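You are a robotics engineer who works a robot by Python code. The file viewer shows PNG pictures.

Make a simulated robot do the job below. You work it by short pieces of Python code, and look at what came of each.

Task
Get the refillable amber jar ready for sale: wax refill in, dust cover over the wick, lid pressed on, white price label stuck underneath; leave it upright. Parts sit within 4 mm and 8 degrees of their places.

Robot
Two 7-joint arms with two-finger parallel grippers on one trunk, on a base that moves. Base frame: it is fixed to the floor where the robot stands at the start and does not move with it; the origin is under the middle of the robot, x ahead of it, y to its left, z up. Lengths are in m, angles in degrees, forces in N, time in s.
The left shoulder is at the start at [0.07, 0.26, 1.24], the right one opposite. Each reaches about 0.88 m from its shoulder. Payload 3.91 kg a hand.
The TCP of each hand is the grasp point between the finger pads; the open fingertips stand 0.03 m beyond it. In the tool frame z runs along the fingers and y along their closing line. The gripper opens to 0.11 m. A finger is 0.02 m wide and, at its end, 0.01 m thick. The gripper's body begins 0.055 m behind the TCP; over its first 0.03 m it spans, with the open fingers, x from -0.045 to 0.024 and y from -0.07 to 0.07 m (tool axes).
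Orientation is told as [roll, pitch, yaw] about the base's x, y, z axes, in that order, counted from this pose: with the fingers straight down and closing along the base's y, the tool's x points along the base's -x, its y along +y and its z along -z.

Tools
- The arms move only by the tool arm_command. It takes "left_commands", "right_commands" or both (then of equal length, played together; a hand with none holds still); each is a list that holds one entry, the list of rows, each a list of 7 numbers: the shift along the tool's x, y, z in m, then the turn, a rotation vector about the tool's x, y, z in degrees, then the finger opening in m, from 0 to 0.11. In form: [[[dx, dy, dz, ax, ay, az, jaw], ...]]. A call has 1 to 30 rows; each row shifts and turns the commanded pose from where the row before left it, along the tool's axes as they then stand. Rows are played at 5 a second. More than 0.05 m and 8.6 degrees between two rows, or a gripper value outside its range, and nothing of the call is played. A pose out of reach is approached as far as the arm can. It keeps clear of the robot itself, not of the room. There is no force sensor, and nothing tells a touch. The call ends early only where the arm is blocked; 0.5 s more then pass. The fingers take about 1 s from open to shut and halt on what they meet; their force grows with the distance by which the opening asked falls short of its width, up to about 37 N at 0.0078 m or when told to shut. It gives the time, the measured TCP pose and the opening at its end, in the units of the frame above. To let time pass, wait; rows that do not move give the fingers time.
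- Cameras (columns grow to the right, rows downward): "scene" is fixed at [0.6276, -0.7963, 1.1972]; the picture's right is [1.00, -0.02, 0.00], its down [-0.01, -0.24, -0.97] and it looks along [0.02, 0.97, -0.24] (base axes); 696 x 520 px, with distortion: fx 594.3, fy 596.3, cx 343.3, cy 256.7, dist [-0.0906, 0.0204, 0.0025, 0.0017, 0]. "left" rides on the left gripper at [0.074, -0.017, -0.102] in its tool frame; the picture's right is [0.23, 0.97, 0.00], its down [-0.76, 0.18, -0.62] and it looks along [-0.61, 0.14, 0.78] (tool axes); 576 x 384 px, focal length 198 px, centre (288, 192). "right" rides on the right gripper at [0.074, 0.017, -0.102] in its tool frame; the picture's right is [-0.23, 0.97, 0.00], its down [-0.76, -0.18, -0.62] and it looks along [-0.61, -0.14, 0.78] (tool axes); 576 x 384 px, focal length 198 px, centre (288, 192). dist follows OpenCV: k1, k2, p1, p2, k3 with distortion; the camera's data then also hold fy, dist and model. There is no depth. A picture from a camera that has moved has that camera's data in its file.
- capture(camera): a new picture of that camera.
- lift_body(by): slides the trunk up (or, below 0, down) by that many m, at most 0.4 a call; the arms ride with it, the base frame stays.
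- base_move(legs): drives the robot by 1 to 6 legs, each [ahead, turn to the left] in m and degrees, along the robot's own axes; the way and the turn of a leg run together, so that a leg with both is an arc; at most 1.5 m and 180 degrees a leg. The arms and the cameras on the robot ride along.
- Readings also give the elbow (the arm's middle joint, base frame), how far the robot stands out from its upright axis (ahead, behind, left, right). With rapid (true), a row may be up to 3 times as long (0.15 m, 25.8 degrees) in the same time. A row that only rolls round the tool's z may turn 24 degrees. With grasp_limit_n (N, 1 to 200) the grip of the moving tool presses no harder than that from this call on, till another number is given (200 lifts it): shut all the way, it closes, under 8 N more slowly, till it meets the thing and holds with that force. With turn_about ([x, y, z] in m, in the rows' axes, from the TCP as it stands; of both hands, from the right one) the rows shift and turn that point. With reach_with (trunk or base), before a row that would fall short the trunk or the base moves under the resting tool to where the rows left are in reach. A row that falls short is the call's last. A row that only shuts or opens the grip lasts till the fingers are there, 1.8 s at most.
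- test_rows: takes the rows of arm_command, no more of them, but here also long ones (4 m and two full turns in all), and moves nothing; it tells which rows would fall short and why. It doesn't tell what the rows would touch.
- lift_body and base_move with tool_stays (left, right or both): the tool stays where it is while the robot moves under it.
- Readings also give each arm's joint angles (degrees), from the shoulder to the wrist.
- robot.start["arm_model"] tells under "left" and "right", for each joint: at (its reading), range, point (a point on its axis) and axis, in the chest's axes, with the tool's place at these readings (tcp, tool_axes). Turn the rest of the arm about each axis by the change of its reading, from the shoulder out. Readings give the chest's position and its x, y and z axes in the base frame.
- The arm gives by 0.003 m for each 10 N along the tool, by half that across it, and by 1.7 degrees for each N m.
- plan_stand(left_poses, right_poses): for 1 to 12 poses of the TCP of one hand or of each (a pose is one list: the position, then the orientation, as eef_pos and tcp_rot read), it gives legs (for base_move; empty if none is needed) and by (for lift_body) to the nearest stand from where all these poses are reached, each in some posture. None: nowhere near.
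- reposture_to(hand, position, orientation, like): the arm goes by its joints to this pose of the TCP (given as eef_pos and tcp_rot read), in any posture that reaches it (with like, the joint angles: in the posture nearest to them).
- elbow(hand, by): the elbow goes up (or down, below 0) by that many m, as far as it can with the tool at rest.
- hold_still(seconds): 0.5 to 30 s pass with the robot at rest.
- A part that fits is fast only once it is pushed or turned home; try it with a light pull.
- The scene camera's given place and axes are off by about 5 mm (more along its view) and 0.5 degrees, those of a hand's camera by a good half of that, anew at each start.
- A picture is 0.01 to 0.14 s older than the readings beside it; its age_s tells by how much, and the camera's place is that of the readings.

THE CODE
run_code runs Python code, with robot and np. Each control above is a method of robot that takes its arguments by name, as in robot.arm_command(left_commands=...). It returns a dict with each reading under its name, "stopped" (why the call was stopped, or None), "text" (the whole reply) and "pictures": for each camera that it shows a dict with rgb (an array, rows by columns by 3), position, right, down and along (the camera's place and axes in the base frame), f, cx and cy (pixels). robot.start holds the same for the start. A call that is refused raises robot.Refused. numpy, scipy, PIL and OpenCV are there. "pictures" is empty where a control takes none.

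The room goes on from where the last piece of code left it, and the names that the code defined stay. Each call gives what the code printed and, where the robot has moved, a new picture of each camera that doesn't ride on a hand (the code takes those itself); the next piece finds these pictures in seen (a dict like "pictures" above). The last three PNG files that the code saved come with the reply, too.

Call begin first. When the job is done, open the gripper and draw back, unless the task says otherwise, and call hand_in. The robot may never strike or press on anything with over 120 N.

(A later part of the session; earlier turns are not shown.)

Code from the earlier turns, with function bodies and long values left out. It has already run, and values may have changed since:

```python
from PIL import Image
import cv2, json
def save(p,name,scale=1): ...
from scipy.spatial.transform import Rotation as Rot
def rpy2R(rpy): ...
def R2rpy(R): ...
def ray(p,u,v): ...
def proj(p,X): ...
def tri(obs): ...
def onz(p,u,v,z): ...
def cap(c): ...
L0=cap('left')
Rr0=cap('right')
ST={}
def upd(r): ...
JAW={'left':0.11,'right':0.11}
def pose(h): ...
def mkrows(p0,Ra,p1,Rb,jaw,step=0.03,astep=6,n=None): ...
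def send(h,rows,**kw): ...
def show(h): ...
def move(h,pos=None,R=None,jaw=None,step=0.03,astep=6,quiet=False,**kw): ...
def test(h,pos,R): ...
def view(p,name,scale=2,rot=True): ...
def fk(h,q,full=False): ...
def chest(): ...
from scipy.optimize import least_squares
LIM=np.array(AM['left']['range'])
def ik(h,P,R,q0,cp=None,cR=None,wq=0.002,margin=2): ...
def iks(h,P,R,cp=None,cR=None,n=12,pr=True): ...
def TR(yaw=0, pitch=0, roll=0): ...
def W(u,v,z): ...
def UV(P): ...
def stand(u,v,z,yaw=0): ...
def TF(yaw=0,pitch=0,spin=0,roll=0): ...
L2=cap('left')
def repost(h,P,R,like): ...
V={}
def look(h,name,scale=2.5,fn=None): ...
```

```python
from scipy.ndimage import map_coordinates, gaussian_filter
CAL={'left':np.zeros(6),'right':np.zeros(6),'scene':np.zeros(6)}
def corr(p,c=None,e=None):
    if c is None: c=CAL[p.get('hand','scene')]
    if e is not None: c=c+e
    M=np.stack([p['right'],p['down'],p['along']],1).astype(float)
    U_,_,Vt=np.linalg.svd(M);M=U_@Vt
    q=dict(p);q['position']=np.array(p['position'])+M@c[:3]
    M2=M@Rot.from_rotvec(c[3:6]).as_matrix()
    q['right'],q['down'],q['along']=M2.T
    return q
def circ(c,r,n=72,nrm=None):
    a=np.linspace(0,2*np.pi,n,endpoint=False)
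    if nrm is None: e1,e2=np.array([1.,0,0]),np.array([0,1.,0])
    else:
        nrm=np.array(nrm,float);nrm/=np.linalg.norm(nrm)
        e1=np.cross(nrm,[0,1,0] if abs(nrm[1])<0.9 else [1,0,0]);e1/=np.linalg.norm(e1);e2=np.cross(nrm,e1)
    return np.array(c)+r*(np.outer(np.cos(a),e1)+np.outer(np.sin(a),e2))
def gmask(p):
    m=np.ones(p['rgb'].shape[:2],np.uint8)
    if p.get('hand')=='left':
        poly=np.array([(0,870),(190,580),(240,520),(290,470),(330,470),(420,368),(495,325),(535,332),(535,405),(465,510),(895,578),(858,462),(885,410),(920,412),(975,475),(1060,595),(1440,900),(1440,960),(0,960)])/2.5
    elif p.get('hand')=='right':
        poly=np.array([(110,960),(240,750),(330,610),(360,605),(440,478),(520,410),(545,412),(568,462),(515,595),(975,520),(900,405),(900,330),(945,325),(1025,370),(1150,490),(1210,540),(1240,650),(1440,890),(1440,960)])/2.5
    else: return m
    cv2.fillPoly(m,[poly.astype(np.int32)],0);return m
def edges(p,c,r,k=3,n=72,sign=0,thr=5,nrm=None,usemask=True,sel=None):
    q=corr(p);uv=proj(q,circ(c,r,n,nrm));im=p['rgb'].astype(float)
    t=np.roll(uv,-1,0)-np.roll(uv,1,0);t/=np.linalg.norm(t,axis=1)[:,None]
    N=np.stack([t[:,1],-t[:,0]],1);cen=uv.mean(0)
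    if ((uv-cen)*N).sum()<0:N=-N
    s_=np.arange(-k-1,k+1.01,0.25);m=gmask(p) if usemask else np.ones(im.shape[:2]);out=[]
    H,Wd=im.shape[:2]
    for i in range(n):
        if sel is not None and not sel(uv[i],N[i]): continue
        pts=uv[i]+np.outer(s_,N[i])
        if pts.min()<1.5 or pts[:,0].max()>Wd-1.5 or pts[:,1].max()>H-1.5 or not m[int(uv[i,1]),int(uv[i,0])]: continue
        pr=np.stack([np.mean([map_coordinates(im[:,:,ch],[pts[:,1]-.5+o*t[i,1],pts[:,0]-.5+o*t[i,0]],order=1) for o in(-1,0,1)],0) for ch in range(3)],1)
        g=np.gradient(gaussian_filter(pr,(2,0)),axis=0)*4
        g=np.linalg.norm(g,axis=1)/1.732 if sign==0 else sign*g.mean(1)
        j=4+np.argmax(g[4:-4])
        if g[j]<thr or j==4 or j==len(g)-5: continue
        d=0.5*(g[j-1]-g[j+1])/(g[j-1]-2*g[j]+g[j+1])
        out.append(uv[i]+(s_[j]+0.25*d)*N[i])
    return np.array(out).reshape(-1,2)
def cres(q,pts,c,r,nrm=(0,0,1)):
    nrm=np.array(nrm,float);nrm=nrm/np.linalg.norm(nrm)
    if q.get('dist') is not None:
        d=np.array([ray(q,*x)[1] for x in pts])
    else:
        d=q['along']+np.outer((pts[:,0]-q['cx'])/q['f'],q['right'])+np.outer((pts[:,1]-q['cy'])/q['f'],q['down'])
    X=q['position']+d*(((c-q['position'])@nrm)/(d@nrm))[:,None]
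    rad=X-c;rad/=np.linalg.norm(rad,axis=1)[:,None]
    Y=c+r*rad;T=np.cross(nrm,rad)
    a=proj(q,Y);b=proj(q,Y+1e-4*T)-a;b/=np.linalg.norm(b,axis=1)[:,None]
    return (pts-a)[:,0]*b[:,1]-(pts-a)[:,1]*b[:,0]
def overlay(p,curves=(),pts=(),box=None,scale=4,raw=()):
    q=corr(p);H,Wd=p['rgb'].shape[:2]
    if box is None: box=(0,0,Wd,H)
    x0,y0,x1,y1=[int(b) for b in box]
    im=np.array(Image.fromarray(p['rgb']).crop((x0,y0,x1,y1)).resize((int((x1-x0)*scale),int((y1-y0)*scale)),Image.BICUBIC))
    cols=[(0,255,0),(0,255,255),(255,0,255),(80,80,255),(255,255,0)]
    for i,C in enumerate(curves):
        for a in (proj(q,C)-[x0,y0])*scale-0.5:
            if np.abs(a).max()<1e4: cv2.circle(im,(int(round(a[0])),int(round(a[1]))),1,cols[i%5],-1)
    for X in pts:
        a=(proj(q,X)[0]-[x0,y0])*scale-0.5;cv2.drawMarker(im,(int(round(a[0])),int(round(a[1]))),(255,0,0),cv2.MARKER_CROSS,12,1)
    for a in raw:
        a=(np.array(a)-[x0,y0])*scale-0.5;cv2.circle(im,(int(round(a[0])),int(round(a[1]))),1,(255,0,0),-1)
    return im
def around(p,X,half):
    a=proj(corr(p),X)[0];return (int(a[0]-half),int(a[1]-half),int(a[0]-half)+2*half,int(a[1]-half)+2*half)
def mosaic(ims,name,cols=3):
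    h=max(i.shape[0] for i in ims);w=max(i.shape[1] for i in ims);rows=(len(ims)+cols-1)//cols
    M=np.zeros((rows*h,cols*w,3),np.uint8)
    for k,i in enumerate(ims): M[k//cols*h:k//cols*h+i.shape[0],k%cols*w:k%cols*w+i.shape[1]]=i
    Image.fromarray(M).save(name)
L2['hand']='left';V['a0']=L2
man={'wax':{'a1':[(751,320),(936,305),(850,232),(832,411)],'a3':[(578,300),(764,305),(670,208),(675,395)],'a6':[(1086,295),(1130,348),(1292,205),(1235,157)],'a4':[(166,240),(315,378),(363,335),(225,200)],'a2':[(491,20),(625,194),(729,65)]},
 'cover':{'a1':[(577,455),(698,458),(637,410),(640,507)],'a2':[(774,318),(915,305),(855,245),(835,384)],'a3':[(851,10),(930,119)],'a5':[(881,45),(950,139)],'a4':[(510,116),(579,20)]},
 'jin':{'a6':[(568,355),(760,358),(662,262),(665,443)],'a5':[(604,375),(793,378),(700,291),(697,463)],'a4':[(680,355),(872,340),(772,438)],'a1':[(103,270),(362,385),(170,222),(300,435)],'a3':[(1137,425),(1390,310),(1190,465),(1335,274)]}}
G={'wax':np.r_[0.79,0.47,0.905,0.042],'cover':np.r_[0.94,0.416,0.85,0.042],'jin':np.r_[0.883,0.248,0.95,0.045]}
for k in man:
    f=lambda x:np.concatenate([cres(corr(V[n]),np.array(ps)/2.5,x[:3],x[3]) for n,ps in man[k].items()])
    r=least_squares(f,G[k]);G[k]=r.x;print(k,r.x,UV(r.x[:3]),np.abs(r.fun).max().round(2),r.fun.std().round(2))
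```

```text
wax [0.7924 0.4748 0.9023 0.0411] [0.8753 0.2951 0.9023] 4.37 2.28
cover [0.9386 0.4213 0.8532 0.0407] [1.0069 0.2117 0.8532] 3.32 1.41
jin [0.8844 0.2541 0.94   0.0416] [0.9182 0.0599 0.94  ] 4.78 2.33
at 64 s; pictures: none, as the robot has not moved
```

```python
def bundle(obs,keys,hands=('left',),pview=True,extra=None,sig=0.3):
    # obs: list of (key, viewname, pts)
    names=sorted({o[1] for o in obs})
    x0=np.concatenate([G[k] for k in keys]+[CAL[h] for h in hands]+[np.zeros(6*len(names))])
    nk=4*len(keys);nh=6*len(hands)
    def f(x):
        cal=dict(CAL);cal.update({h:x[nk+6*i:nk+6*i+6] for i,h in enumerate(hands)})
        qs={n:corr(V[n],cal[V[n].get('hand','scene')],x[nk+nh+6*i:nk+nh+6*i+6]) for i,n in enumerate(names)}
        res=[]
        for k,n,pts in obs:
            g=x[4*keys.index(k):][:4] if k in keys else G[k]
            res.append(cres(qs[n],pts,g[:3],g[3])/sig/np.sqrt(max(1,len(pts)/10)))
        for i,h in enumerate(hands):
            sg=np.r_[[0.003]*3,[np.radians(0.3)]*3]*(2 if h=='scene' else 1)
            res.append(x[nk+6*i:nk+6*i+6]/sg)
        res.append((x[nk+nh:].reshape(-1,6)/np.r_[[0.0003]*3,[np.radians(0.07)]*3]).ravel())
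        if extra: res.append(extra(cal,{k:x[4*i:4*i+4] for i,k in enumerate(keys)}))
        return np.concatenate(res)
    r=least_squares(f,x0,loss='soft_l1',x_scale=0.001)
    x=r.x;cov=np.linalg.inv(r.jac.T@r.jac);sd=np.sqrt(np.diag(cov))
    for i,k in enumerate(keys): G[k]=x[4*i:4*i+4];print(k,G[k],'uv',UV(G[k][:3]),'sd',sd[4*i:4*i+4])
    for i,h in enumerate(hands): CAL[h]=x[nk+6*i:nk+6*i+6];print(h,CAL[h][:3],np.degrees(CAL[h][3:]),'sd',sd[nk+6*i:nk+6*i+3],np.degrees(sd[nk+6*i+3:nk+6*i+6]))
    print('rms',r.fun.std().round(2),'view err',np.abs(x[nk+nh:].reshape(-1,6)[:,:3]).max().round(4),np.degrees(np.abs(x[nk+nh:].reshape(-1,6)[:,3:]).max()).round(2))
obs=[(k,n,np.array(ps)/2.5) for k in man for n,ps in man[k].items()]
bundle(obs,['wax','cover','jin'],sig=0.5)
OBS=[]
for n in ['a0','a1','a2','a3','a4','a5','a6']:
    for k,sg in [('wax',-1),('cover',1),('jin',1)]:
        if (proj(corr(V[n]),G[k][:3])[0,1]>205) or (k=='jin' and n=='a4'): continue
        e=edges(V[n],G[k][:3],G[k][3],k=1.5,sign=sg,thr=4)
        if len(e)>8: OBS.append((k,n,e))
bundle(OBS,['wax','cover','jin'])
ims=[overlay(V[n],[circ(G[k][:3],G[k][3]) for k in G],box=around(V[n],G[kk][:3],60),scale=4) for n,kk in [('a1','wax'),('a3','wax'),('a2','cover'),('a5','jin'),('a6','jin'),('a1','jin')]]
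mosaic(ims,'m.png')
```

```text
wax [0.7918 0.4768 0.8994 0.0418] uv [0.8752 0.2972 0.8994] sd [0.0004 0.0005 0.0034 0.0002]
cover [0.9415 0.4225 0.847  0.0407] uv [1.0099 0.2122 0.847 ] sd [0.0006 0.0005 0.0036 0.0003]
jin [0.8864 0.2534 0.9373 0.0426] uv [0.92   0.0588 0.9373] sd [0.0005 0.0005 0.0033 0.0002]
left [ 0.0025 -0.0014 -0.0007] [ 0.1713  0.0609 -0.0279] sd [0.0005 0.0022 0.0026] [0.2157 0.1104 0.146 ]
rms 0.77 view err 0.0003 0.14
wax [0.792  0.4767 0.8997 0.0417] uv [0.8754 0.2971 0.8997] sd [0.0004 0.0004 0.0035 0.0001]
cover [0.9418 0.4226 0.8481 0.0412] uv [1.0102 0.2123 0.8481] sd [0.0004 0.0004 0.0035 0.0001]
jin [0.8865 0.2533 0.9376 0.0427] uv [0.9201 0.0586 0.9376] sd [0.0004 0.0004 0.0035 0.0001]
left [ 0.0027 -0.0016 -0.0011] [ 0.1329  0.0866 -0.023 ] sd [0.0003 0.0021 0.0027] [0.087  0.0959 0.1214]
rms 0.51 view err 0.001 0.42
at 64 s; pictures: m.png
```

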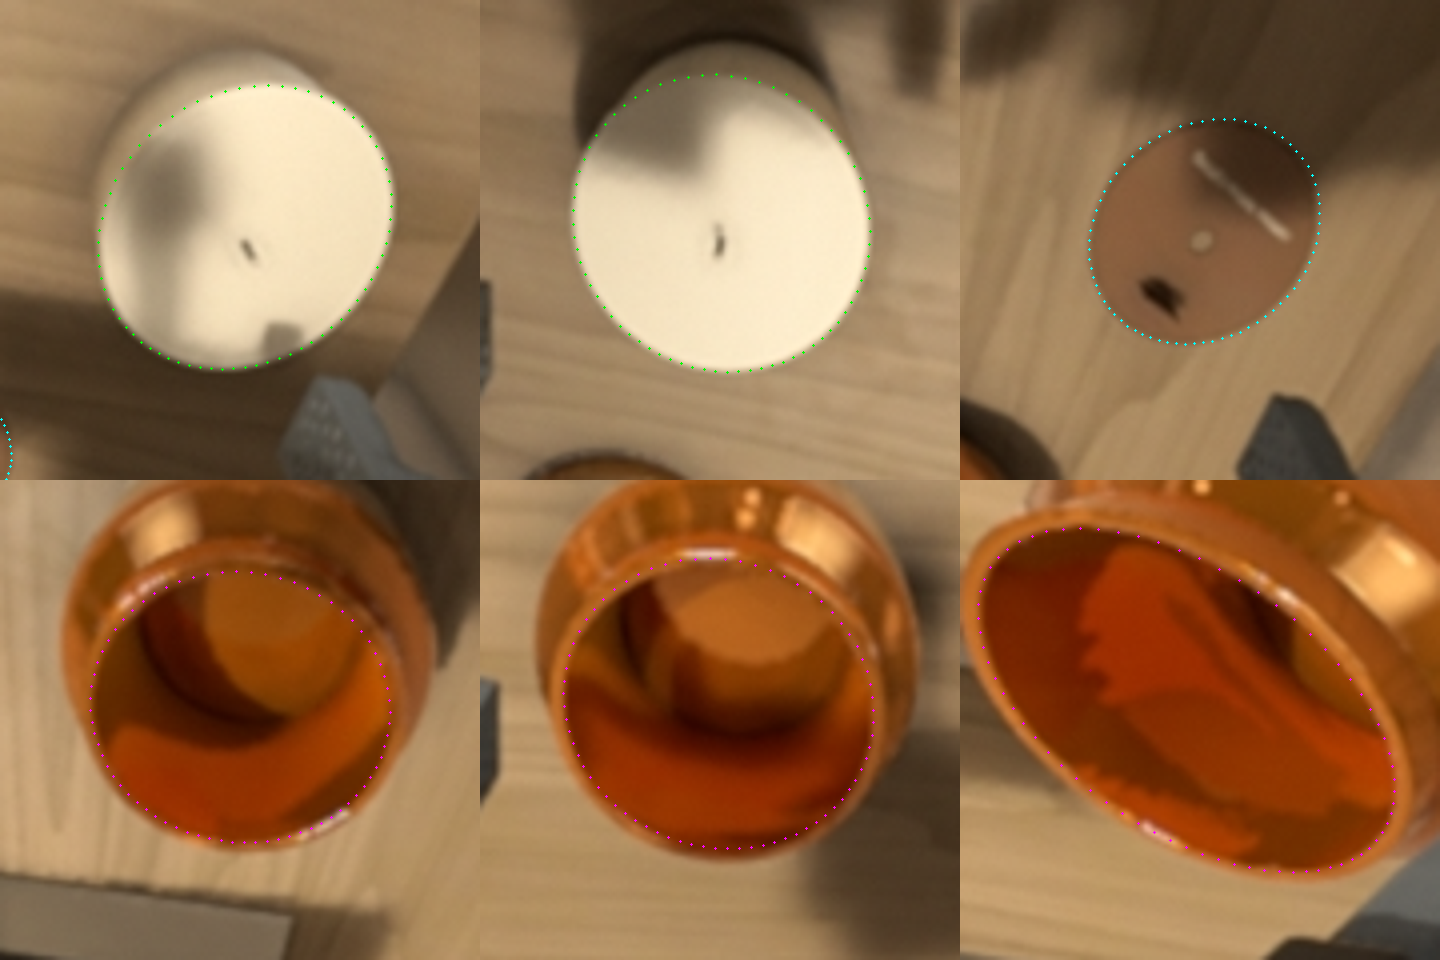

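```python
for n in ['a1','a2','a3','a4','a5','a6']:
    p=V[n];M=np.stack([p['right'],p['down'],p['along']],1)
    print(n,p['R'].T@(p['position']-p['P']),(p['R'].T@M)[:,2],p['age_s'])
r=upd(robot.hold_still(seconds=0.5));show('left')
r=upd(robot.hold_still(seconds=1.0));show('left')
for P,R in [(W(0.74,0.0,0.97),TF(30,80,180)),(W(0.74,0.05,0.97),TF(45,80,180)),(W(0.74,-0.02,0.95),TF(20,85,180))]:
    iks('right',P,R);print()
show('right')
```

```text
a1 [ 0.0739 -0.0173 -0.1019] [-0.6063  0.1422  0.7824] 0.106
a2 [ 0.0725 -0.0174 -0.1012] [-0.6076  0.1418  0.7815] 0.106
a3 [ 0.075  -0.016  -0.1021] [-0.605   0.1384  0.7842] 0.122
a4 [ 0.0736 -0.017  -0.1022] [-0.6063  0.1432  0.7822] 0.105
a5 [ 0.0735 -0.0169 -0.1034] [-0.6063  0.1413  0.7826] 0.121
a6 [ 0.0727 -0.0175 -0.1026] [-0.6079  0.1405  0.7815] 0.104
left [0.8621 0.2691 1.0395] [0.1, 0.2, 2.6] w 0.1099 q [110.8, 15.8, -113.3, 90.0, -72.8, 20.2, 152.7] elb [0.6834, 0.4214, 1.3571] t 64.1
left [0.8622 0.2691 1.0396] [0.1, 0.2, 2.4] w 0.1099 q [110.9, 15.8, -113.3, 90.0, -72.8, 20.2, 152.7] elb [0.6834, 0.4214, 1.3571] t 65.1
   [ -4.  -3. -61. 126.  42. -37. 152.] margin 18 elbow [ 0.45 -0.19  0.86]
   [  69.   -1. -111.  125.  -57. -111.  -26.] margin 4 elbow [ 0.81 -0.12  1.09]

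   [  87.  -17. -127.  120.  -68. -100.    9.] margin 6 elbow [ 0.79 -0.03  1.2 ]
   [ -8. -10. -42. 122.  -1. -43. 167.] margin 5 elbow [ 0.43 -0.16  0.87]
   [  48.    5. -114.  120.   73.  -50. -170.] margin 2 elbow [ 0.74 -0.18  0.97]

   [-10.  -5. -59. 121.  43. -21. 152.] margin 18 elbow [ 0.41 -0.19  0.86]

right [ 0.8903 -0.0787  1.2014] [-0.3, 19.9, -134.8] w 0.11 q [135.7, 34.5, -113.3, 115.2, -63.2, 20.5, -38.7] elb [0.7488, -0.3711, 1.4629] t 65.1
at 65 s; pictures: scene
```

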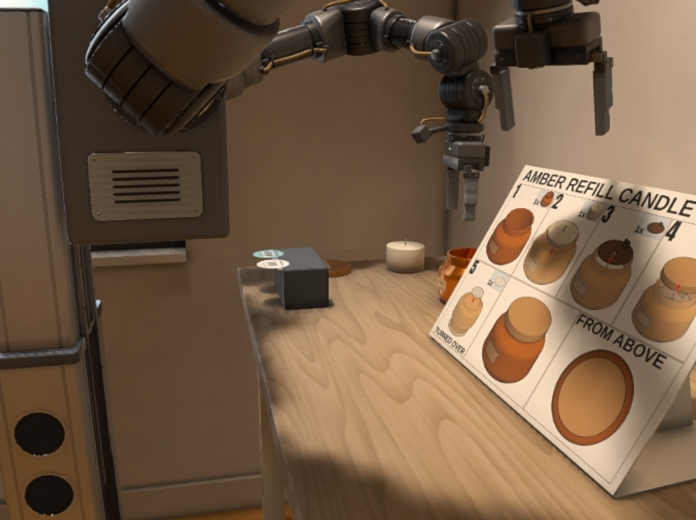

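```python
CAMT={}
for h,p,Pp in [('left',L0,robot.start),('right',Rr0,robot.start)]:
    P=np.array(Pp[h+'_eef_pos']);R=rpy2R(Pp[h+'_tcp_rot'])
    CAMT[h]=(R.T@(p['position']-P),R.T@np.stack([p['right'],p['down'],p['along']],1))
def vcam(h,P,R):
    t,M=CAMT[h];M=R@M
    return dict(position=P+R@t,right=M[:,0],down=M[:,1],along=M[:,2],f=197.6,cx=288.,cy=192.,hand=h,rgb=np.zeros((384,576,3),np.uint8))
def marg(q): return np.minimum(q-LIM[:,0],LIM[:,1]-q).min()
cp,cR=chest();res=[]
q0=np.array(ST['right_joint angles'])
for u,v,z in [(0.76,0.0,0.97),(0.76,0.05,0.97),(0.72,-0.03,0.97)]:
  for yaw in [20,50]:
    for pitch in [20,40,60]:
      for spin in [0,180]:
        P=W(u,v,z);R=TF(yaw,pitch,spin)
        q,e=ik('right',P,R,np.r_[100,10,-110,100,-60,-20,-30 if spin else 150])
        if e<0.002:
            c=vcam('right',P,R);print((u,v,z,yaw,pitch,spin),q.round(0),round(marg(q)),'cam',UV(c['position']).round(2),'jar',proj(c,G['jin'][:3])[0].round(0),'wax',proj(c,G['wax'][:3])[0].round(0),'elb',UV(cp+cR@fk('right',q,True)[2][3]).round(2))
```

```text
(0.76, 0.0, 0.97, 20, 20, 180) [ 107.  -13. -110.  111.  -67.  -13.   13.] 10 cam [ 0.8  -0.01  1.09] jar [ 223. -125.] wax [-41. -23.] elb [ 0.76 -0.22  1.33]
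(0.76, 0.0, 0.97, 20, 40, 180) [ 108.  -21. -117.  120.  -74.  -36.   34.] 2 cam [ 0.76 -0.02  1.1 ] jar [256. -10.] wax [73. 54.] elb [ 0.74 -0.17  1.33]
(0.76, 0.0, 0.97, 20, 60, 0) [  48.    5.  -81.  125.  -31. -103.   99.] 12 cam [ 0.63 -0.03  0.96] jar [296. 150.] wax [451.  92.] elb [ 0.7  -0.33  0.98]
(0.76, 0.0, 0.97, 50, 20, 0) [  98.   -3. -102.  112.  -66.  -15.  154.] 18 cam [ 0.68 -0.07  1.04] jar [249. 233.] wax [364. 226.] elb [ 0.78 -0.28  1.28]
(0.76, 0.0, 0.97, 50, 20, 180) [ 101.   -4. -106.  113.  -62.  -14.  -25.] 19 cam [0.8  0.01 1.09] jar [ 388. -128.] wax [  20. -292.] elb [ 0.78 -0.27  1.3 ]
(0.76, 0.0, 0.97, 50, 40, 0) [  90.    3. -101.  124.  -64.  -43.  152.] 20 cam [ 0.67 -0.08  1.  ] jar [245. 197.] wax [354. 176.] elb [ 0.79 -0.32  1.23]
(0.76, 0.0, 0.97, 50, 40, 180) [  92.    3. -104.  124.  -60.  -43.  -27.] 20 cam [ 0.77 -0.02  1.1 ] jar [365. -17.] wax [161. -57.] elb [ 0.79 -0.32  1.24]
(0.76, 0.0, 0.97, 50, 60, 0) [ 50.  18. -76. 128. -35. -66.  86.] 16 cam [ 0.66 -0.09  0.96] jar [236. 161.] wax [346. 124.] elb [ 0.7  -0.42  1.  ]
(0.76, 0.0, 0.97, 50, 60, 180) [ 53.  18. -80. 128. -32. -66. -93.] 16 cam [ 0.74 -0.05  1.09] jar [357.  51.] wax [213.  45.] elb [ 0.71 -0.42  1.02]
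(0.76, 0.05, 0.97, 20, 20, 180) [ 105.  -19. -108.  101.  -68.  -10.   10.] 4 cam [0.8  0.04 1.09] jar [ 314. -115.] wax [ 16. -16.] elb [ 0.75 -0.18  1.32]
(0.76, 0.05, 0.97, 20, 60, 0) [  52.   -2.  -87.  117.  -24. -103.   99.] 12 cam [0.63 0.02 0.96] jar [262. 156.] wax [424.  96.] elb [ 0.71 -0.29  1.01]
(0.76, 0.05, 0.97, 50, 20, 0) [  97.  -10. -100.  103.  -68.  -14.  153.] 13 cam [ 0.68 -0.02  1.04] jar [214. 227.] wax [349. 222.] elb [ 0.78 -0.23  1.27]
(0.76, 0.05, 0.97, 50, 20, 180) [ 100.  -11. -105.  104.  -63.  -12.  -26.] 12 cam [0.8  0.06 1.09] jar [453. -54.] wax [  97. -217.] elb [ 0.77 -0.23  1.29]
(0.76, 0.05, 0.97, 50, 40, 0) [ 87.  -3. -97. 115. -67. -42. 151.] 17 cam [ 0.67 -0.03  1.  ] jar [210. 196.] wax [340. 174.] elb [ 0.79 -0.28  1.21]
(0.76, 0.05, 0.97, 50, 40, 180) [  92.   -4. -102.  116.  -61.  -41.  -27.] 19 cam [0.77 0.03 1.1 ] jar [418.  17.] wax [192. -34.] elb [ 0.79 -0.27  1.24]
(0.76, 0.05, 0.97, 50, 60, 0) [ 49.  10. -76. 122. -32. -69.  81.] 22 cam [ 0.66 -0.04  0.96] jar [201. 166.] wax [332. 124.] elb [ 0.7  -0.37  0.99]
(0.76, 0.05, 0.97, 50, 60, 180) [ 58.  10. -85. 122. -29. -68. -90.] 22 cam [ 0.74 -0.    1.09] jar [403.  69.] wax [231.  55.] elb [ 0.73 -0.37  1.03]
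(0.72, -0.03, 0.97, 20, 20, 180) [ 109.  -13. -111.  122.  -67.  -16.   24.] 10 cam [ 0.76 -0.04  1.09] jar [ 164. -253.] wax [-99. -95.] elb [ 0.76 -0.22  1.34]
(0.72, -0.03, 0.97, 20, 60, 0) [  41.    7.  -79.  133.  -37. -110.  100.] 5 cam [ 0.59 -0.06  0.96] jar [306. 149.] wax [441.  99.] elb [ 0.66 -0.34  0.95]
(0.72, -0.03, 0.97, 50, 20, 0) [ 102.   -3. -105.  124.  -65.  -18.  165.] 7 cam [ 0.64 -0.1   1.04] jar [253. 244.] wax [357. 235.] elb [ 0.78 -0.28  1.3 ]
(0.72, -0.03, 0.97, 50, 20, 180) [ 103.   -3. -107.  124.  -63.  -18.  -15.] 20 cam [ 0.76 -0.02  1.09] jar [ 409. -297.] wax [ -22. -461.] elb [ 0.78 -0.28  1.31]
(0.72, -0.03, 0.97, 50, 40, 0) [  98.   -1. -111.  134.  -61.  -48.  168.] 4 cam [ 0.63 -0.11  1.  ] jar [249. 202.] wax [346. 182.] elb [ 0.79 -0.3   1.28]
(0.72, -0.03, 0.97, 50, 40, 180) [  98.   -0. -110.  134.  -62.  -48.  -12.] 10 cam [ 0.73 -0.05  1.1 ] jar [368. -81.] wax [ 164. -100.] elb [ 0.79 -0.3   1.28]
(0.72, -0.03, 0.97, 50, 60, 0) [ 48.  21. -78. 137. -35. -72.  88.] 7 cam [ 0.62 -0.12  0.96] jar [240. 162.] wax [337. 129.] elb [ 0.69 -0.44  1.  ]
(0.72, -0.03, 0.97, 50, 60, 180) [ 46.  20. -74. 137. -42. -72. -89.] 7 cam [ 0.7  -0.08  1.09] jar [357.  20.] wax [220.  24.] elb [ 0.68 -0.43  0.99]
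at 65 s; pictures: none, as the robot has not moved
```

```python
def settle(t=0.6): return upd(robot.hold_still(seconds=t))
def show(h):
    P,R=pose(h)
    print(h,'uvz',UV(P).round(4),'rpy',ST[h+'_tcp_rot'],'w',ST[h+'_gripper_width'],'q',np.round(ST[h+'_joint angles']).astype(int),'elb',UV(np.array(ST[h+'_elbow'])).round(2),'t',ST['clock'])
def go(h,pos=None,R=None,jaw=None,step=0.03,astep=6,st=0.6,quiet=False,**kw):
    r=move(h,pos,R,jaw,step,astep,quiet=True,**kw)
    for l in r['text'].split('\n'):
        if 'reach' in l or 'block' in l or 'short' in l: print('!!',l)
    if st: settle(st)
    if not quiet: show(h)
    return r
go('right',W(0.72,-0.15,1.16),TF(40,20,200))
go('right',W(0.74,-0.08,1.12),TF(45,25,280))
test('right',W(0.75,-0.03,1.02),TF(50,40,350))
```

```text
right uvz [ 0.7197 -0.1498  1.1633] rpy [-6.7, 18.7, -148.8] w 0.11 q [ 136   20 -102  138  -57   11   14] elb [ 0.67 -0.43  1.49] t 67.7
right uvz [ 0.7397 -0.0808  1.1166] rpy [-24.7, -4.5, 138.4] w 0.11 q [ 128   10 -105  133  -54   -3   91] elb [ 0.71 -0.37  1.46] t 71.2
every row is in reach
at 71 s; pictures: scene
```

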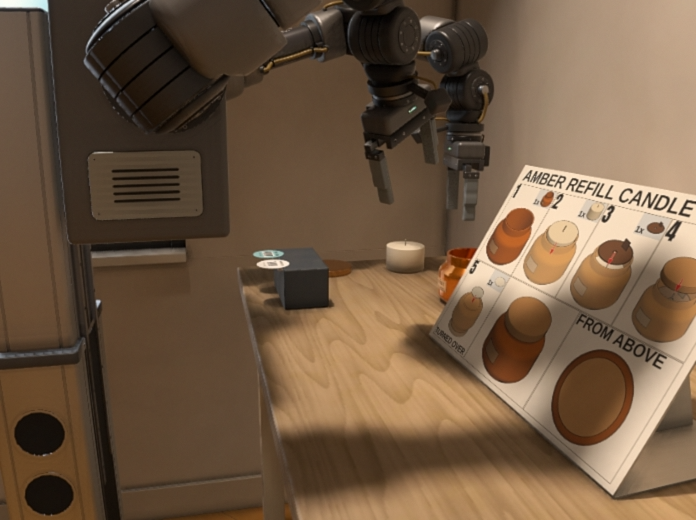

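```python
go('right',W(0.75,-0.03,1.02),TF(50,40,345))
go('right',W(0.76,0.02,0.975),TF(50,55,355))
look('right','b1');
```

```text
right uvz [ 0.7516 -0.0281  1.022 ] rpy [-12.0, -38.0, 81.5] w 0.11 q [ 110    3 -112  132  -50  -37  147] elb [ 0.77 -0.32  1.35] t 74.5
right uvz [0.7594 0.0195 0.9729] rpy [-7.5, -55.1, 71.2] w 0.11 q [  90    4 -114  126  -31  -62  128] elb [ 0.79 -0.33  1.23] t 76.4
at 76 s; pictures: scene, b1.png
```

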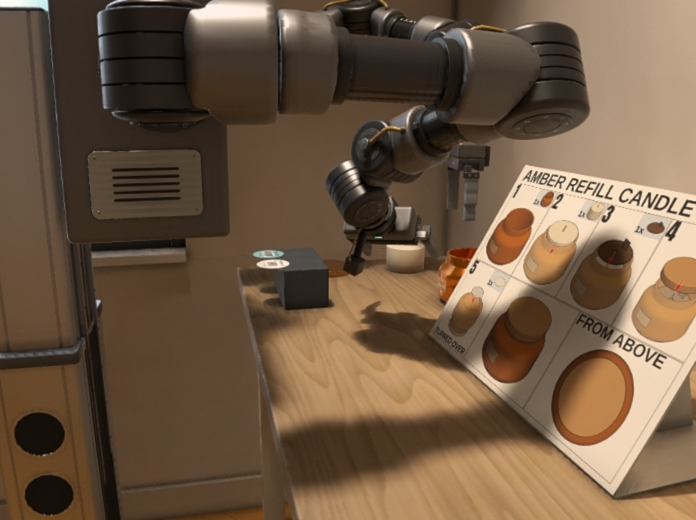

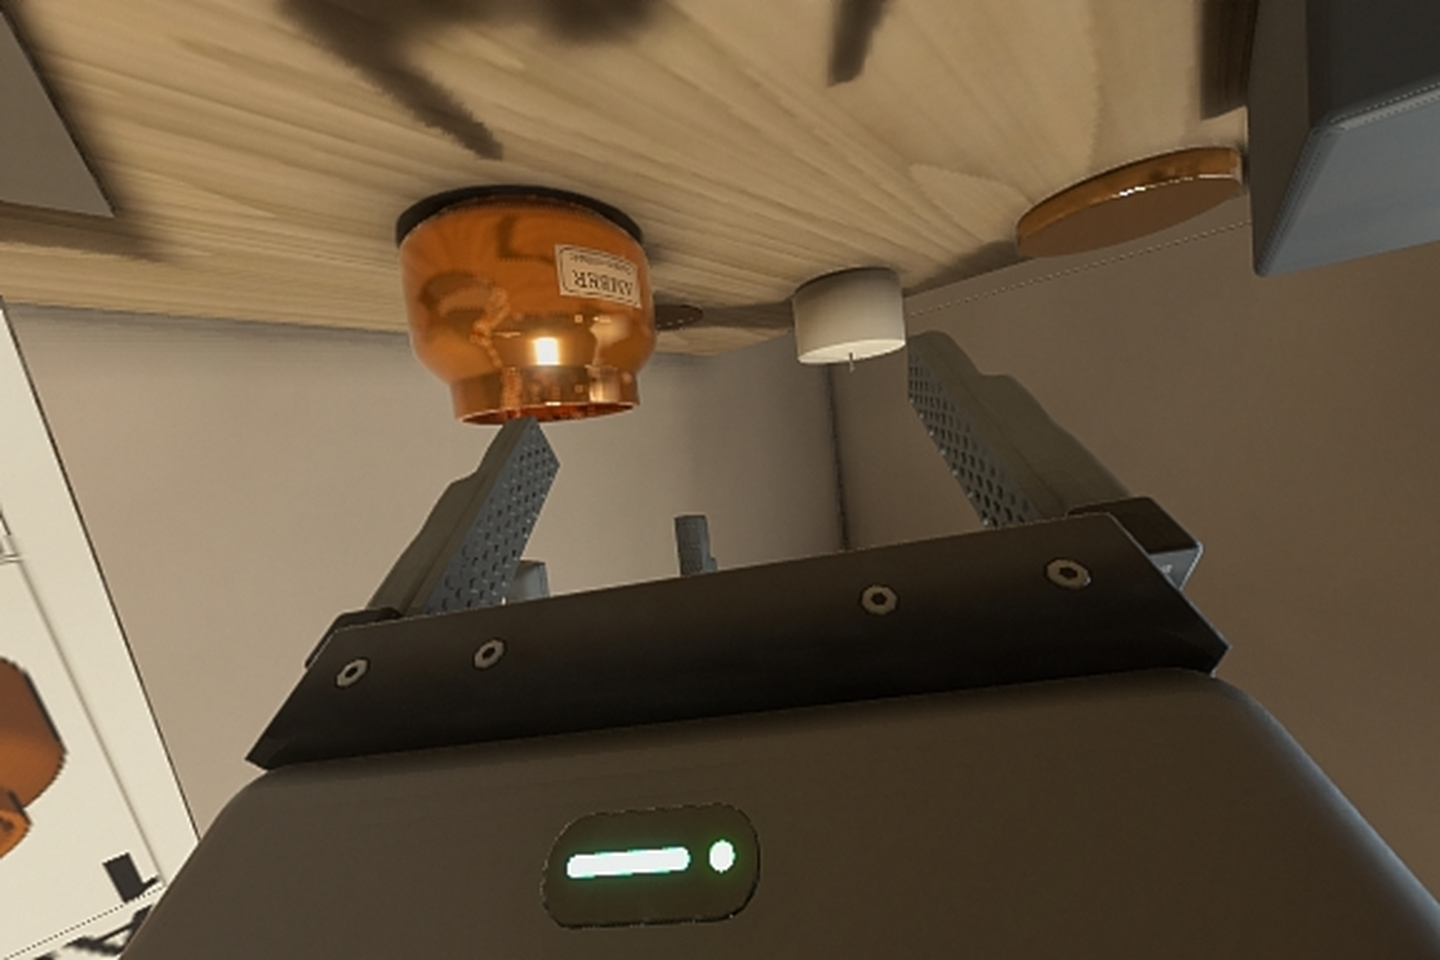

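```python
def rect(p,X,size=0.16,px=640,up=(0,0,1),curves=(),pts=(),aspect=1.0,level=False):
    q=corr(p);X=np.array(X,float);a=X-q['position'];D=np.linalg.norm(a);a=a/D
    up=np.array(up,float)
    r_=np.cross(a,up);r_/=np.linalg.norm(r_);d_=np.cross(a,r_)
    if level: d_=-up
    H=int(px*aspect)
    gx,gy=np.meshgrid((np.arange(px)+.5-px/2)*size/px,(np.arange(H)+.5-H/2)*size/px)
    Pn=X+gx[...,None]*r_+gy[...,None]*d_
    uv=proj(q,Pn.reshape(-1,3)).reshape(H,px,2).astype(np.float32)-0.5
    im=cv2.remap(p['rgb'],uv[...,0],uv[...,1],cv2.INTER_CUBIC)
    n_=np.cross(r_,d_)
    def pj(Y):
        Y=np.atleast_2d(Y)-q['position'];Z=q['position']+Y*(((X-q['position'])@n_)/(Y@n_))[:,None]-X
        return np.stack([Z@r_/size*px+px/2-.5,Z@d_/size*px+H/2-.5],1)
    cols=[(0,255,0),(0,255,255),(255,0,255),(80,80,255),(255,255,0)]
    for i,C in enumerate(curves):
        for b in pj(C): cv2.circle(im,(int(round(b[0])),int(round(b[1]))),1,cols[i%5],-1)
    for Y in pts:
        b=pj(Y)[0];cv2.drawMarker(im,(int(round(b[0])),int(round(b[1]))),(255,0,0),cv2.MARKER_CROSS,12,1)
    return im
J=G['jin'][:3];Wx=G['wax'][:3]
mosaic([rect(V['b1'],J-[0,0,0.045],0.16,level=True,curves=[circ(J,0.0427),circ(J,0.046),circ(J-[0,0,.09],0.05)]),rect(V['b1'],Wx-[0,0,0.02],0.16,level=True,curves=[circ(Wx,0.0417),circ(Wx-[0,0,.052],0.0417)])],'m.png',2)
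go('left',W(0.88,0.17,1.04),TF(0,0,10),jaw=0.0)
go('left',W(0.85,0.18,0.93),TF(0,0,10))
look('right','b2',fn='right');
```

```text
left uvz [0.8815 0.1688 1.0402] rpy [0.0, 0.0, 2.4] w 0.0 q [ 113   28 -116   99  -73   18  148] elb [0.73 0.35 1.36] t 78.3
left uvz [0.8457 0.1815 0.9305] rpy [0.0, 0.0, 2.4] w 0.0 q [ 102   32 -120  105  -65    4  151] elb [0.74 0.37 1.29] t 80.2
at 80 s; pictures: scene, m.png, right.png
```

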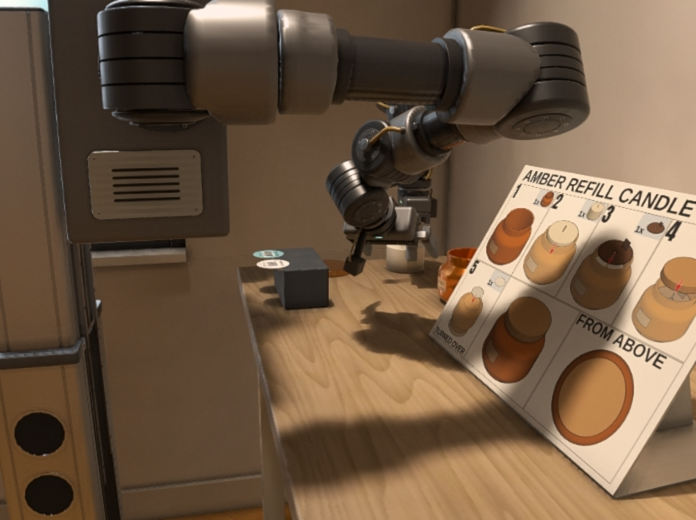

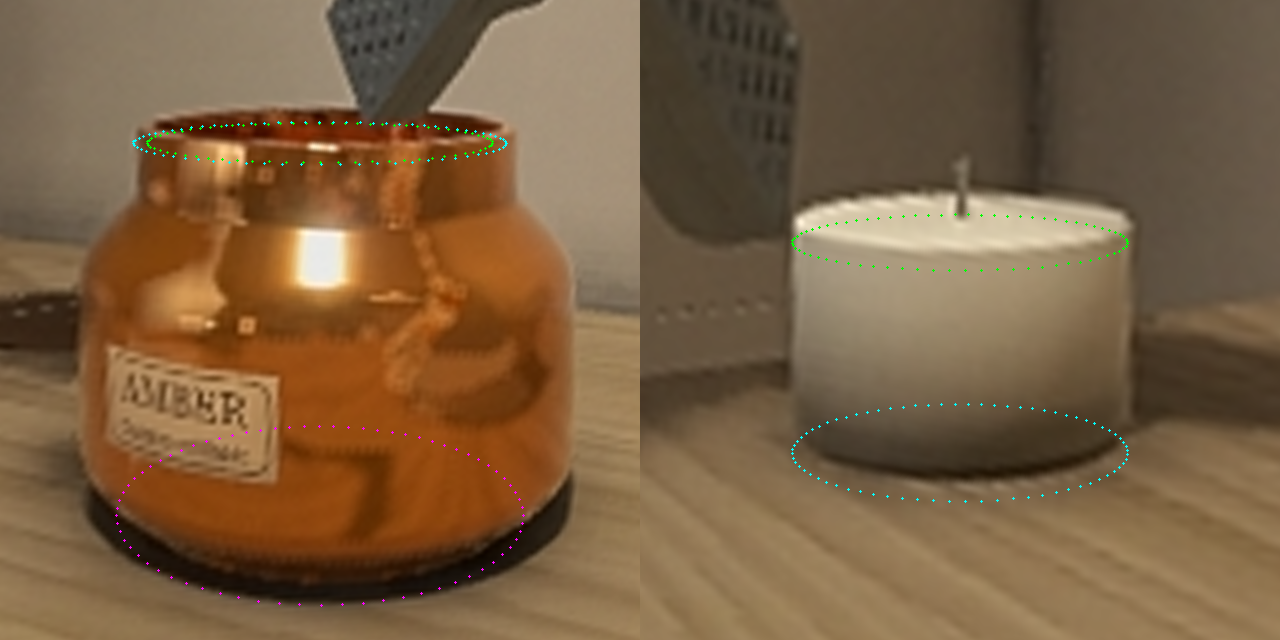

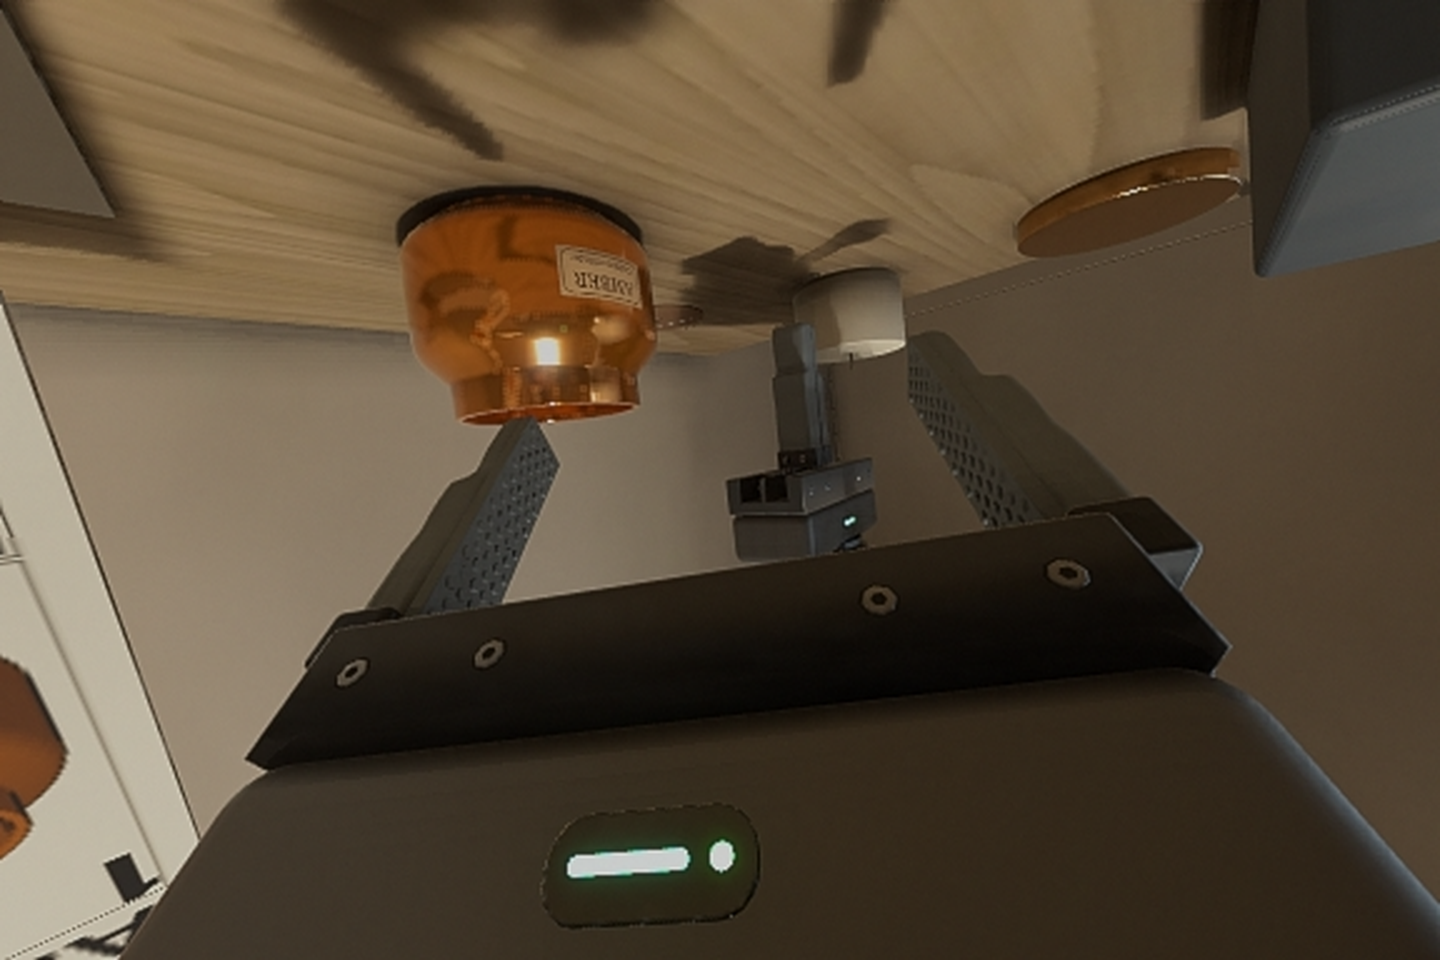

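```python
def rel(h,d,jaw=None,n=None,st=0.5,step=0.02,**kw):
    P,R=pose(h)
    if jaw is not None: JAW[h]=jaw
    r=send(h,mkrows(P,R,P+np.array(d,float),R,JAW[h],step,6,n=n),**kw)
    if st: settle(st)
    return r
def fine(h,P,R,tol=0.0005,atol=0.25,n=4,quiet=False,**kw):
    for i in range(n):
        p,Rm=pose(h)
        e=np.linalg.norm(p-P);a=np.degrees(Rot.from_matrix(Rm.T@R).magnitude())
        if e<tol and a<atol: break
        go(h,P,R,quiet=True,step=0.015,**kw)
    p,Rm=pose(h)
    if not quiet: print('fine',i,'err mm',((p-P)*1000).round(1),'deg',np.degrees(Rot.from_matrix(Rm@R.T).as_rotvec()).round(2))
fine('left',W(0.85,0.18,0.892),TF(0,0,10))
z0=pose('left')[0][2]
for i in range(12):
    rel('left',[0,0,-0.0015])
    P=pose('left')[0];lag=P[2]-(z0-0.0015*(i+1));print(round(z0-0.0015*(i+1),4),P,round(lag,4),ST['left_tcp_rot'],ST['chest position'][2])
    if lag>0.0022: break
look('right','b3',fn='right');look('left','t1',fn='left')
rel('left',[0,0,0.01]);show('left')
```

```text
fine 3 err mm [-1.3 -0.3 -0.9] deg [0.  0.  0.1]
0.8896 [0.792  0.3574 0.8899] 0.0003 [0.0, 0.0, 2.4] 1.2375
0.8881 [0.7923 0.3573 0.8878] -0.0003 [0.0, 0.0, 2.4] 1.2375
0.8866 [0.7921 0.3574 0.8873] 0.0007 [0.0, 0.0, 2.4] 1.2375
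0.8851 [0.7918 0.3562 0.8839] -0.0012 [0.0, 0.0, 2.4] 1.2375
0.8836 [0.7925 0.357  0.8835] -0.0001 [0.0, 0.0, 2.4] 1.2375
0.8821 [0.7919 0.3557 0.8813] -0.0008 [0.0, 0.0, 2.4] 1.2375
0.8806 [0.7919 0.3557 0.8813] 0.0007 [0.0, 0.0, 2.4] 1.2375
0.8791 [0.7923 0.3566 0.8799] 0.0008 [0.0, 0.0, 2.4] 1.2375
0.8776 [0.7922 0.3566 0.8797] 0.0021 [0.0, -0.1, 2.4] 1.2376
0.8761 [0.7922 0.3566 0.8797] 0.0036 [0.0, -0.1, 2.4] 1.2384
left uvz [0.8494 0.1777 0.8862] rpy [0.0, 0.0, 2.4] w 0.0 q [  98   30 -122  102  -62    1  150] elb [0.74 0.36 1.26] t 95.9
at 96 s; pictures: scene, right.png, left.png
```

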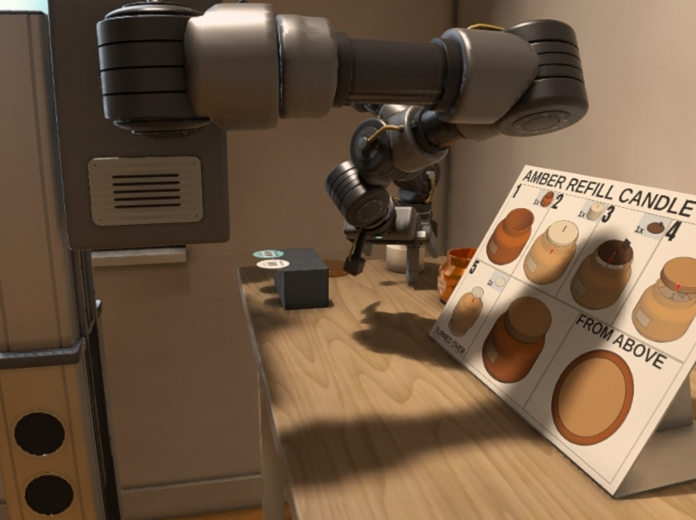

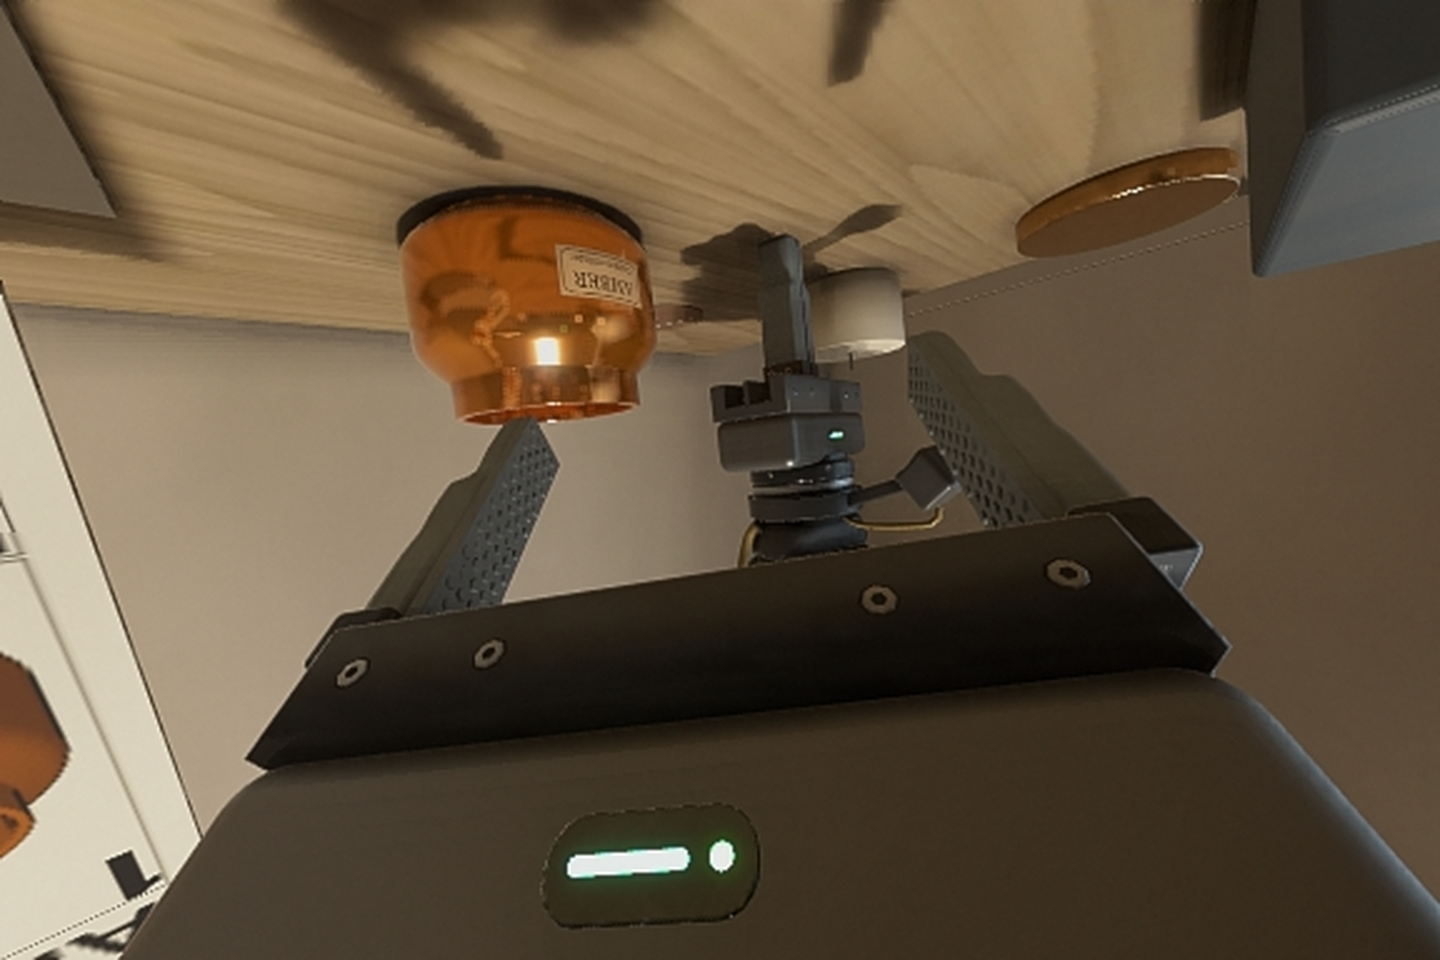

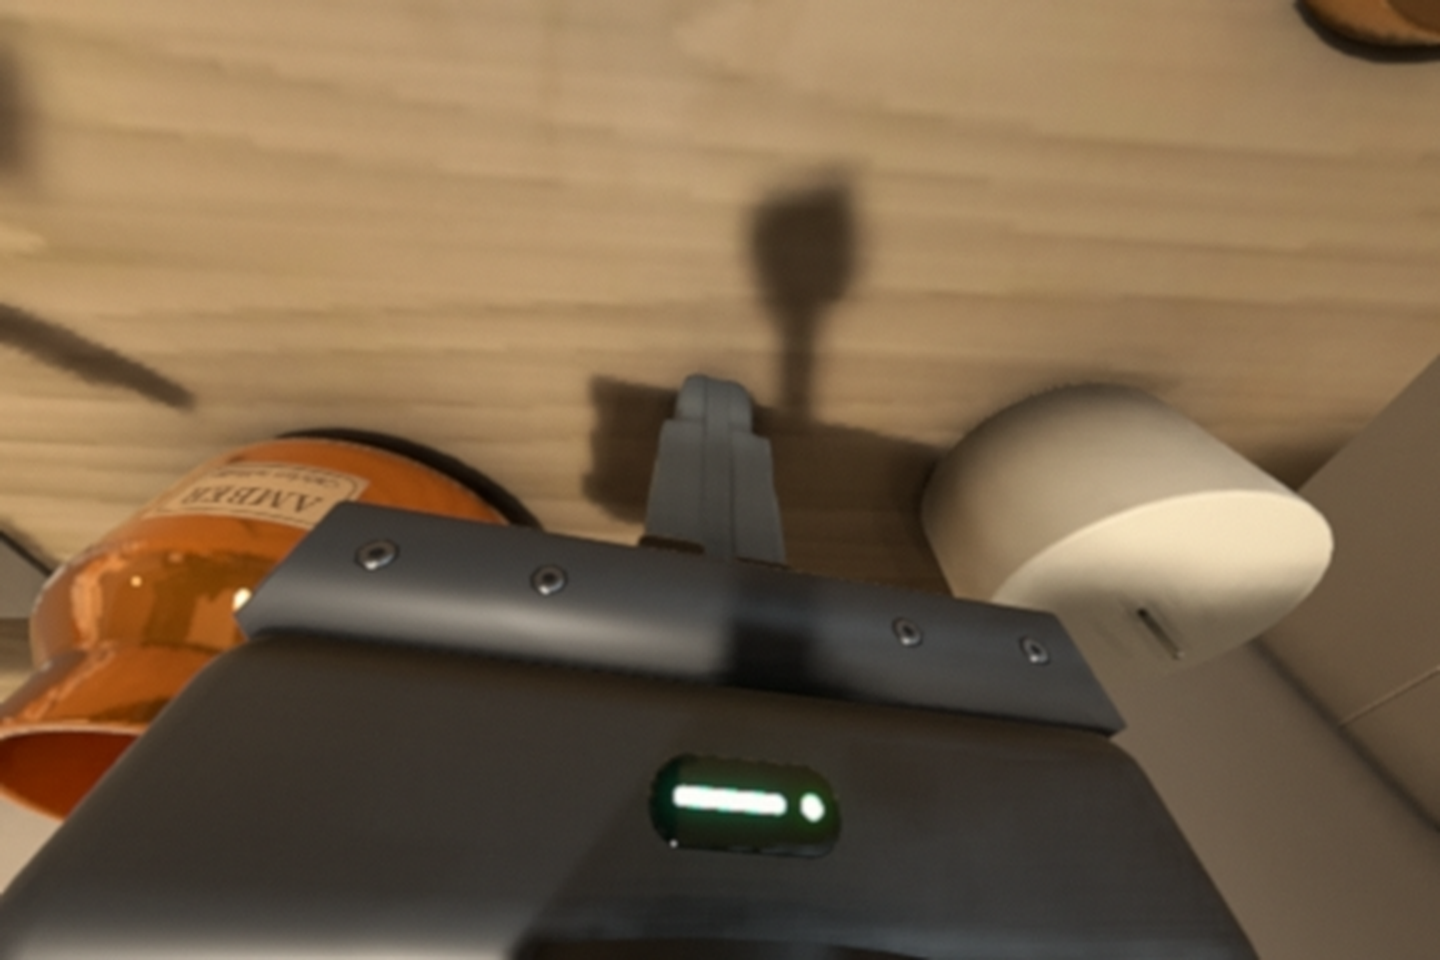

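```python
go('left',W(0.85,0.19,1.0),TF(0,0,10))
go('left',W(0.87,0.28,0.98),TF(0,0,10),jaw=0.11);look('left','c1')
go('left',W(0.88,0.30,0.98),TF(0,0,100));look('left','c2')
go('left',W(0.89,0.28,0.98),TF(0,0,190));look('left','c3')
go('left',W(0.97,0.22,0.95),TF(0,0,100));look('left','c4')
go('left',W(0.98,0.21,0.95),TF(0,0,10));look('left','c5')
go('left',W(0.96,0.16,1.03),TF(0,0,10))
go('left',W(0.915,0.06,1.02),TF(0,0,10));look('left','c6')
go('left',W(0.92,0.06,1.02),TF(0,0,100));look('left','c7')
go('left',W(0.925,0.06,1.02),TF(0,0,175));look('left','c8')
mosaic([V[n]['rgb'][:260] for n in ['c1','c2','c3','c4','c5','c6','c7','c8']],'m.png',3)
import os
for n in ['c1','c2','c3','c4','c5','c6','c7','c8']: os.remove(n+'.png')
```

```text
left uvz [0.8501 0.1915 0.998 ] rpy [0.0, 0.0, 2.4] w 0.0 q [ 110   34 -118  107  -69   11  151] elb [0.72 0.38 1.34] t 97.8
left uvz [0.8707 0.2808 0.9803] rpy [-0.2, 0.2, 2.0] w 0.1099 q [ 110   41 -124   98  -68   12  134] elb [0.7  0.42 1.33] t 99.9
left uvz [0.8785 0.3005 0.9823] rpy [0.1, 0.0, -87.4] w 0.1099 q [ 112   42 -127   96  -66   14   42] elb [0.69 0.42 1.33] t 103.9
left uvz [0.8902 0.2817 0.9798] rpy [0.1, 0.1, -177.6] w 0.1099 q [ 110   38 -126   94  -66   14  -47] elb [0.71 0.4  1.33] t 108.1
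left uvz [0.9711 0.2199 0.9502] rpy [0.0, 0.0, -87.9] w 0.1099 q [  98   24 -117   67  -71   16   33] elb [0.76 0.32 1.28] t 112.2
left uvz [0.9795 0.2086 0.9507] rpy [0.0, 0.1, 2.0] w 0.1099 q [  97   22 -115   63  -73   16  121] elb [0.77 0.3  1.27] t 116.4
left uvz [0.9581 0.1632 1.0293] rpy [0.2, -0.2, 2.4] w 0.1099 q [ 109   20 -119   75  -73   23  134] elb [0.76 0.29 1.34] t 118.2
left uvz [0.9172 0.0564 1.02  ] rpy [0.1, -0.2, 2.4] w 0.1099 q [ 107   12 -112   83  -73   18  150] elb [0.77 0.24 1.34] t 120.3
left uvz [0.9197 0.0604 1.0198] rpy [-0.2, -0.1, -87.3] w 0.1099 q [ 113    9 -126   85  -60   26   66] elb [0.76 0.22 1.37] t 124.5
left uvz [0.9264 0.0607 1.021 ] rpy [0.1, 0.3, -163.1] w 0.1099 q [ 114    9 -127   84  -59   26  -11] elb [0.76 0.22 1.37] t 128.2
at 128 s; pictures: scene, m.png
```

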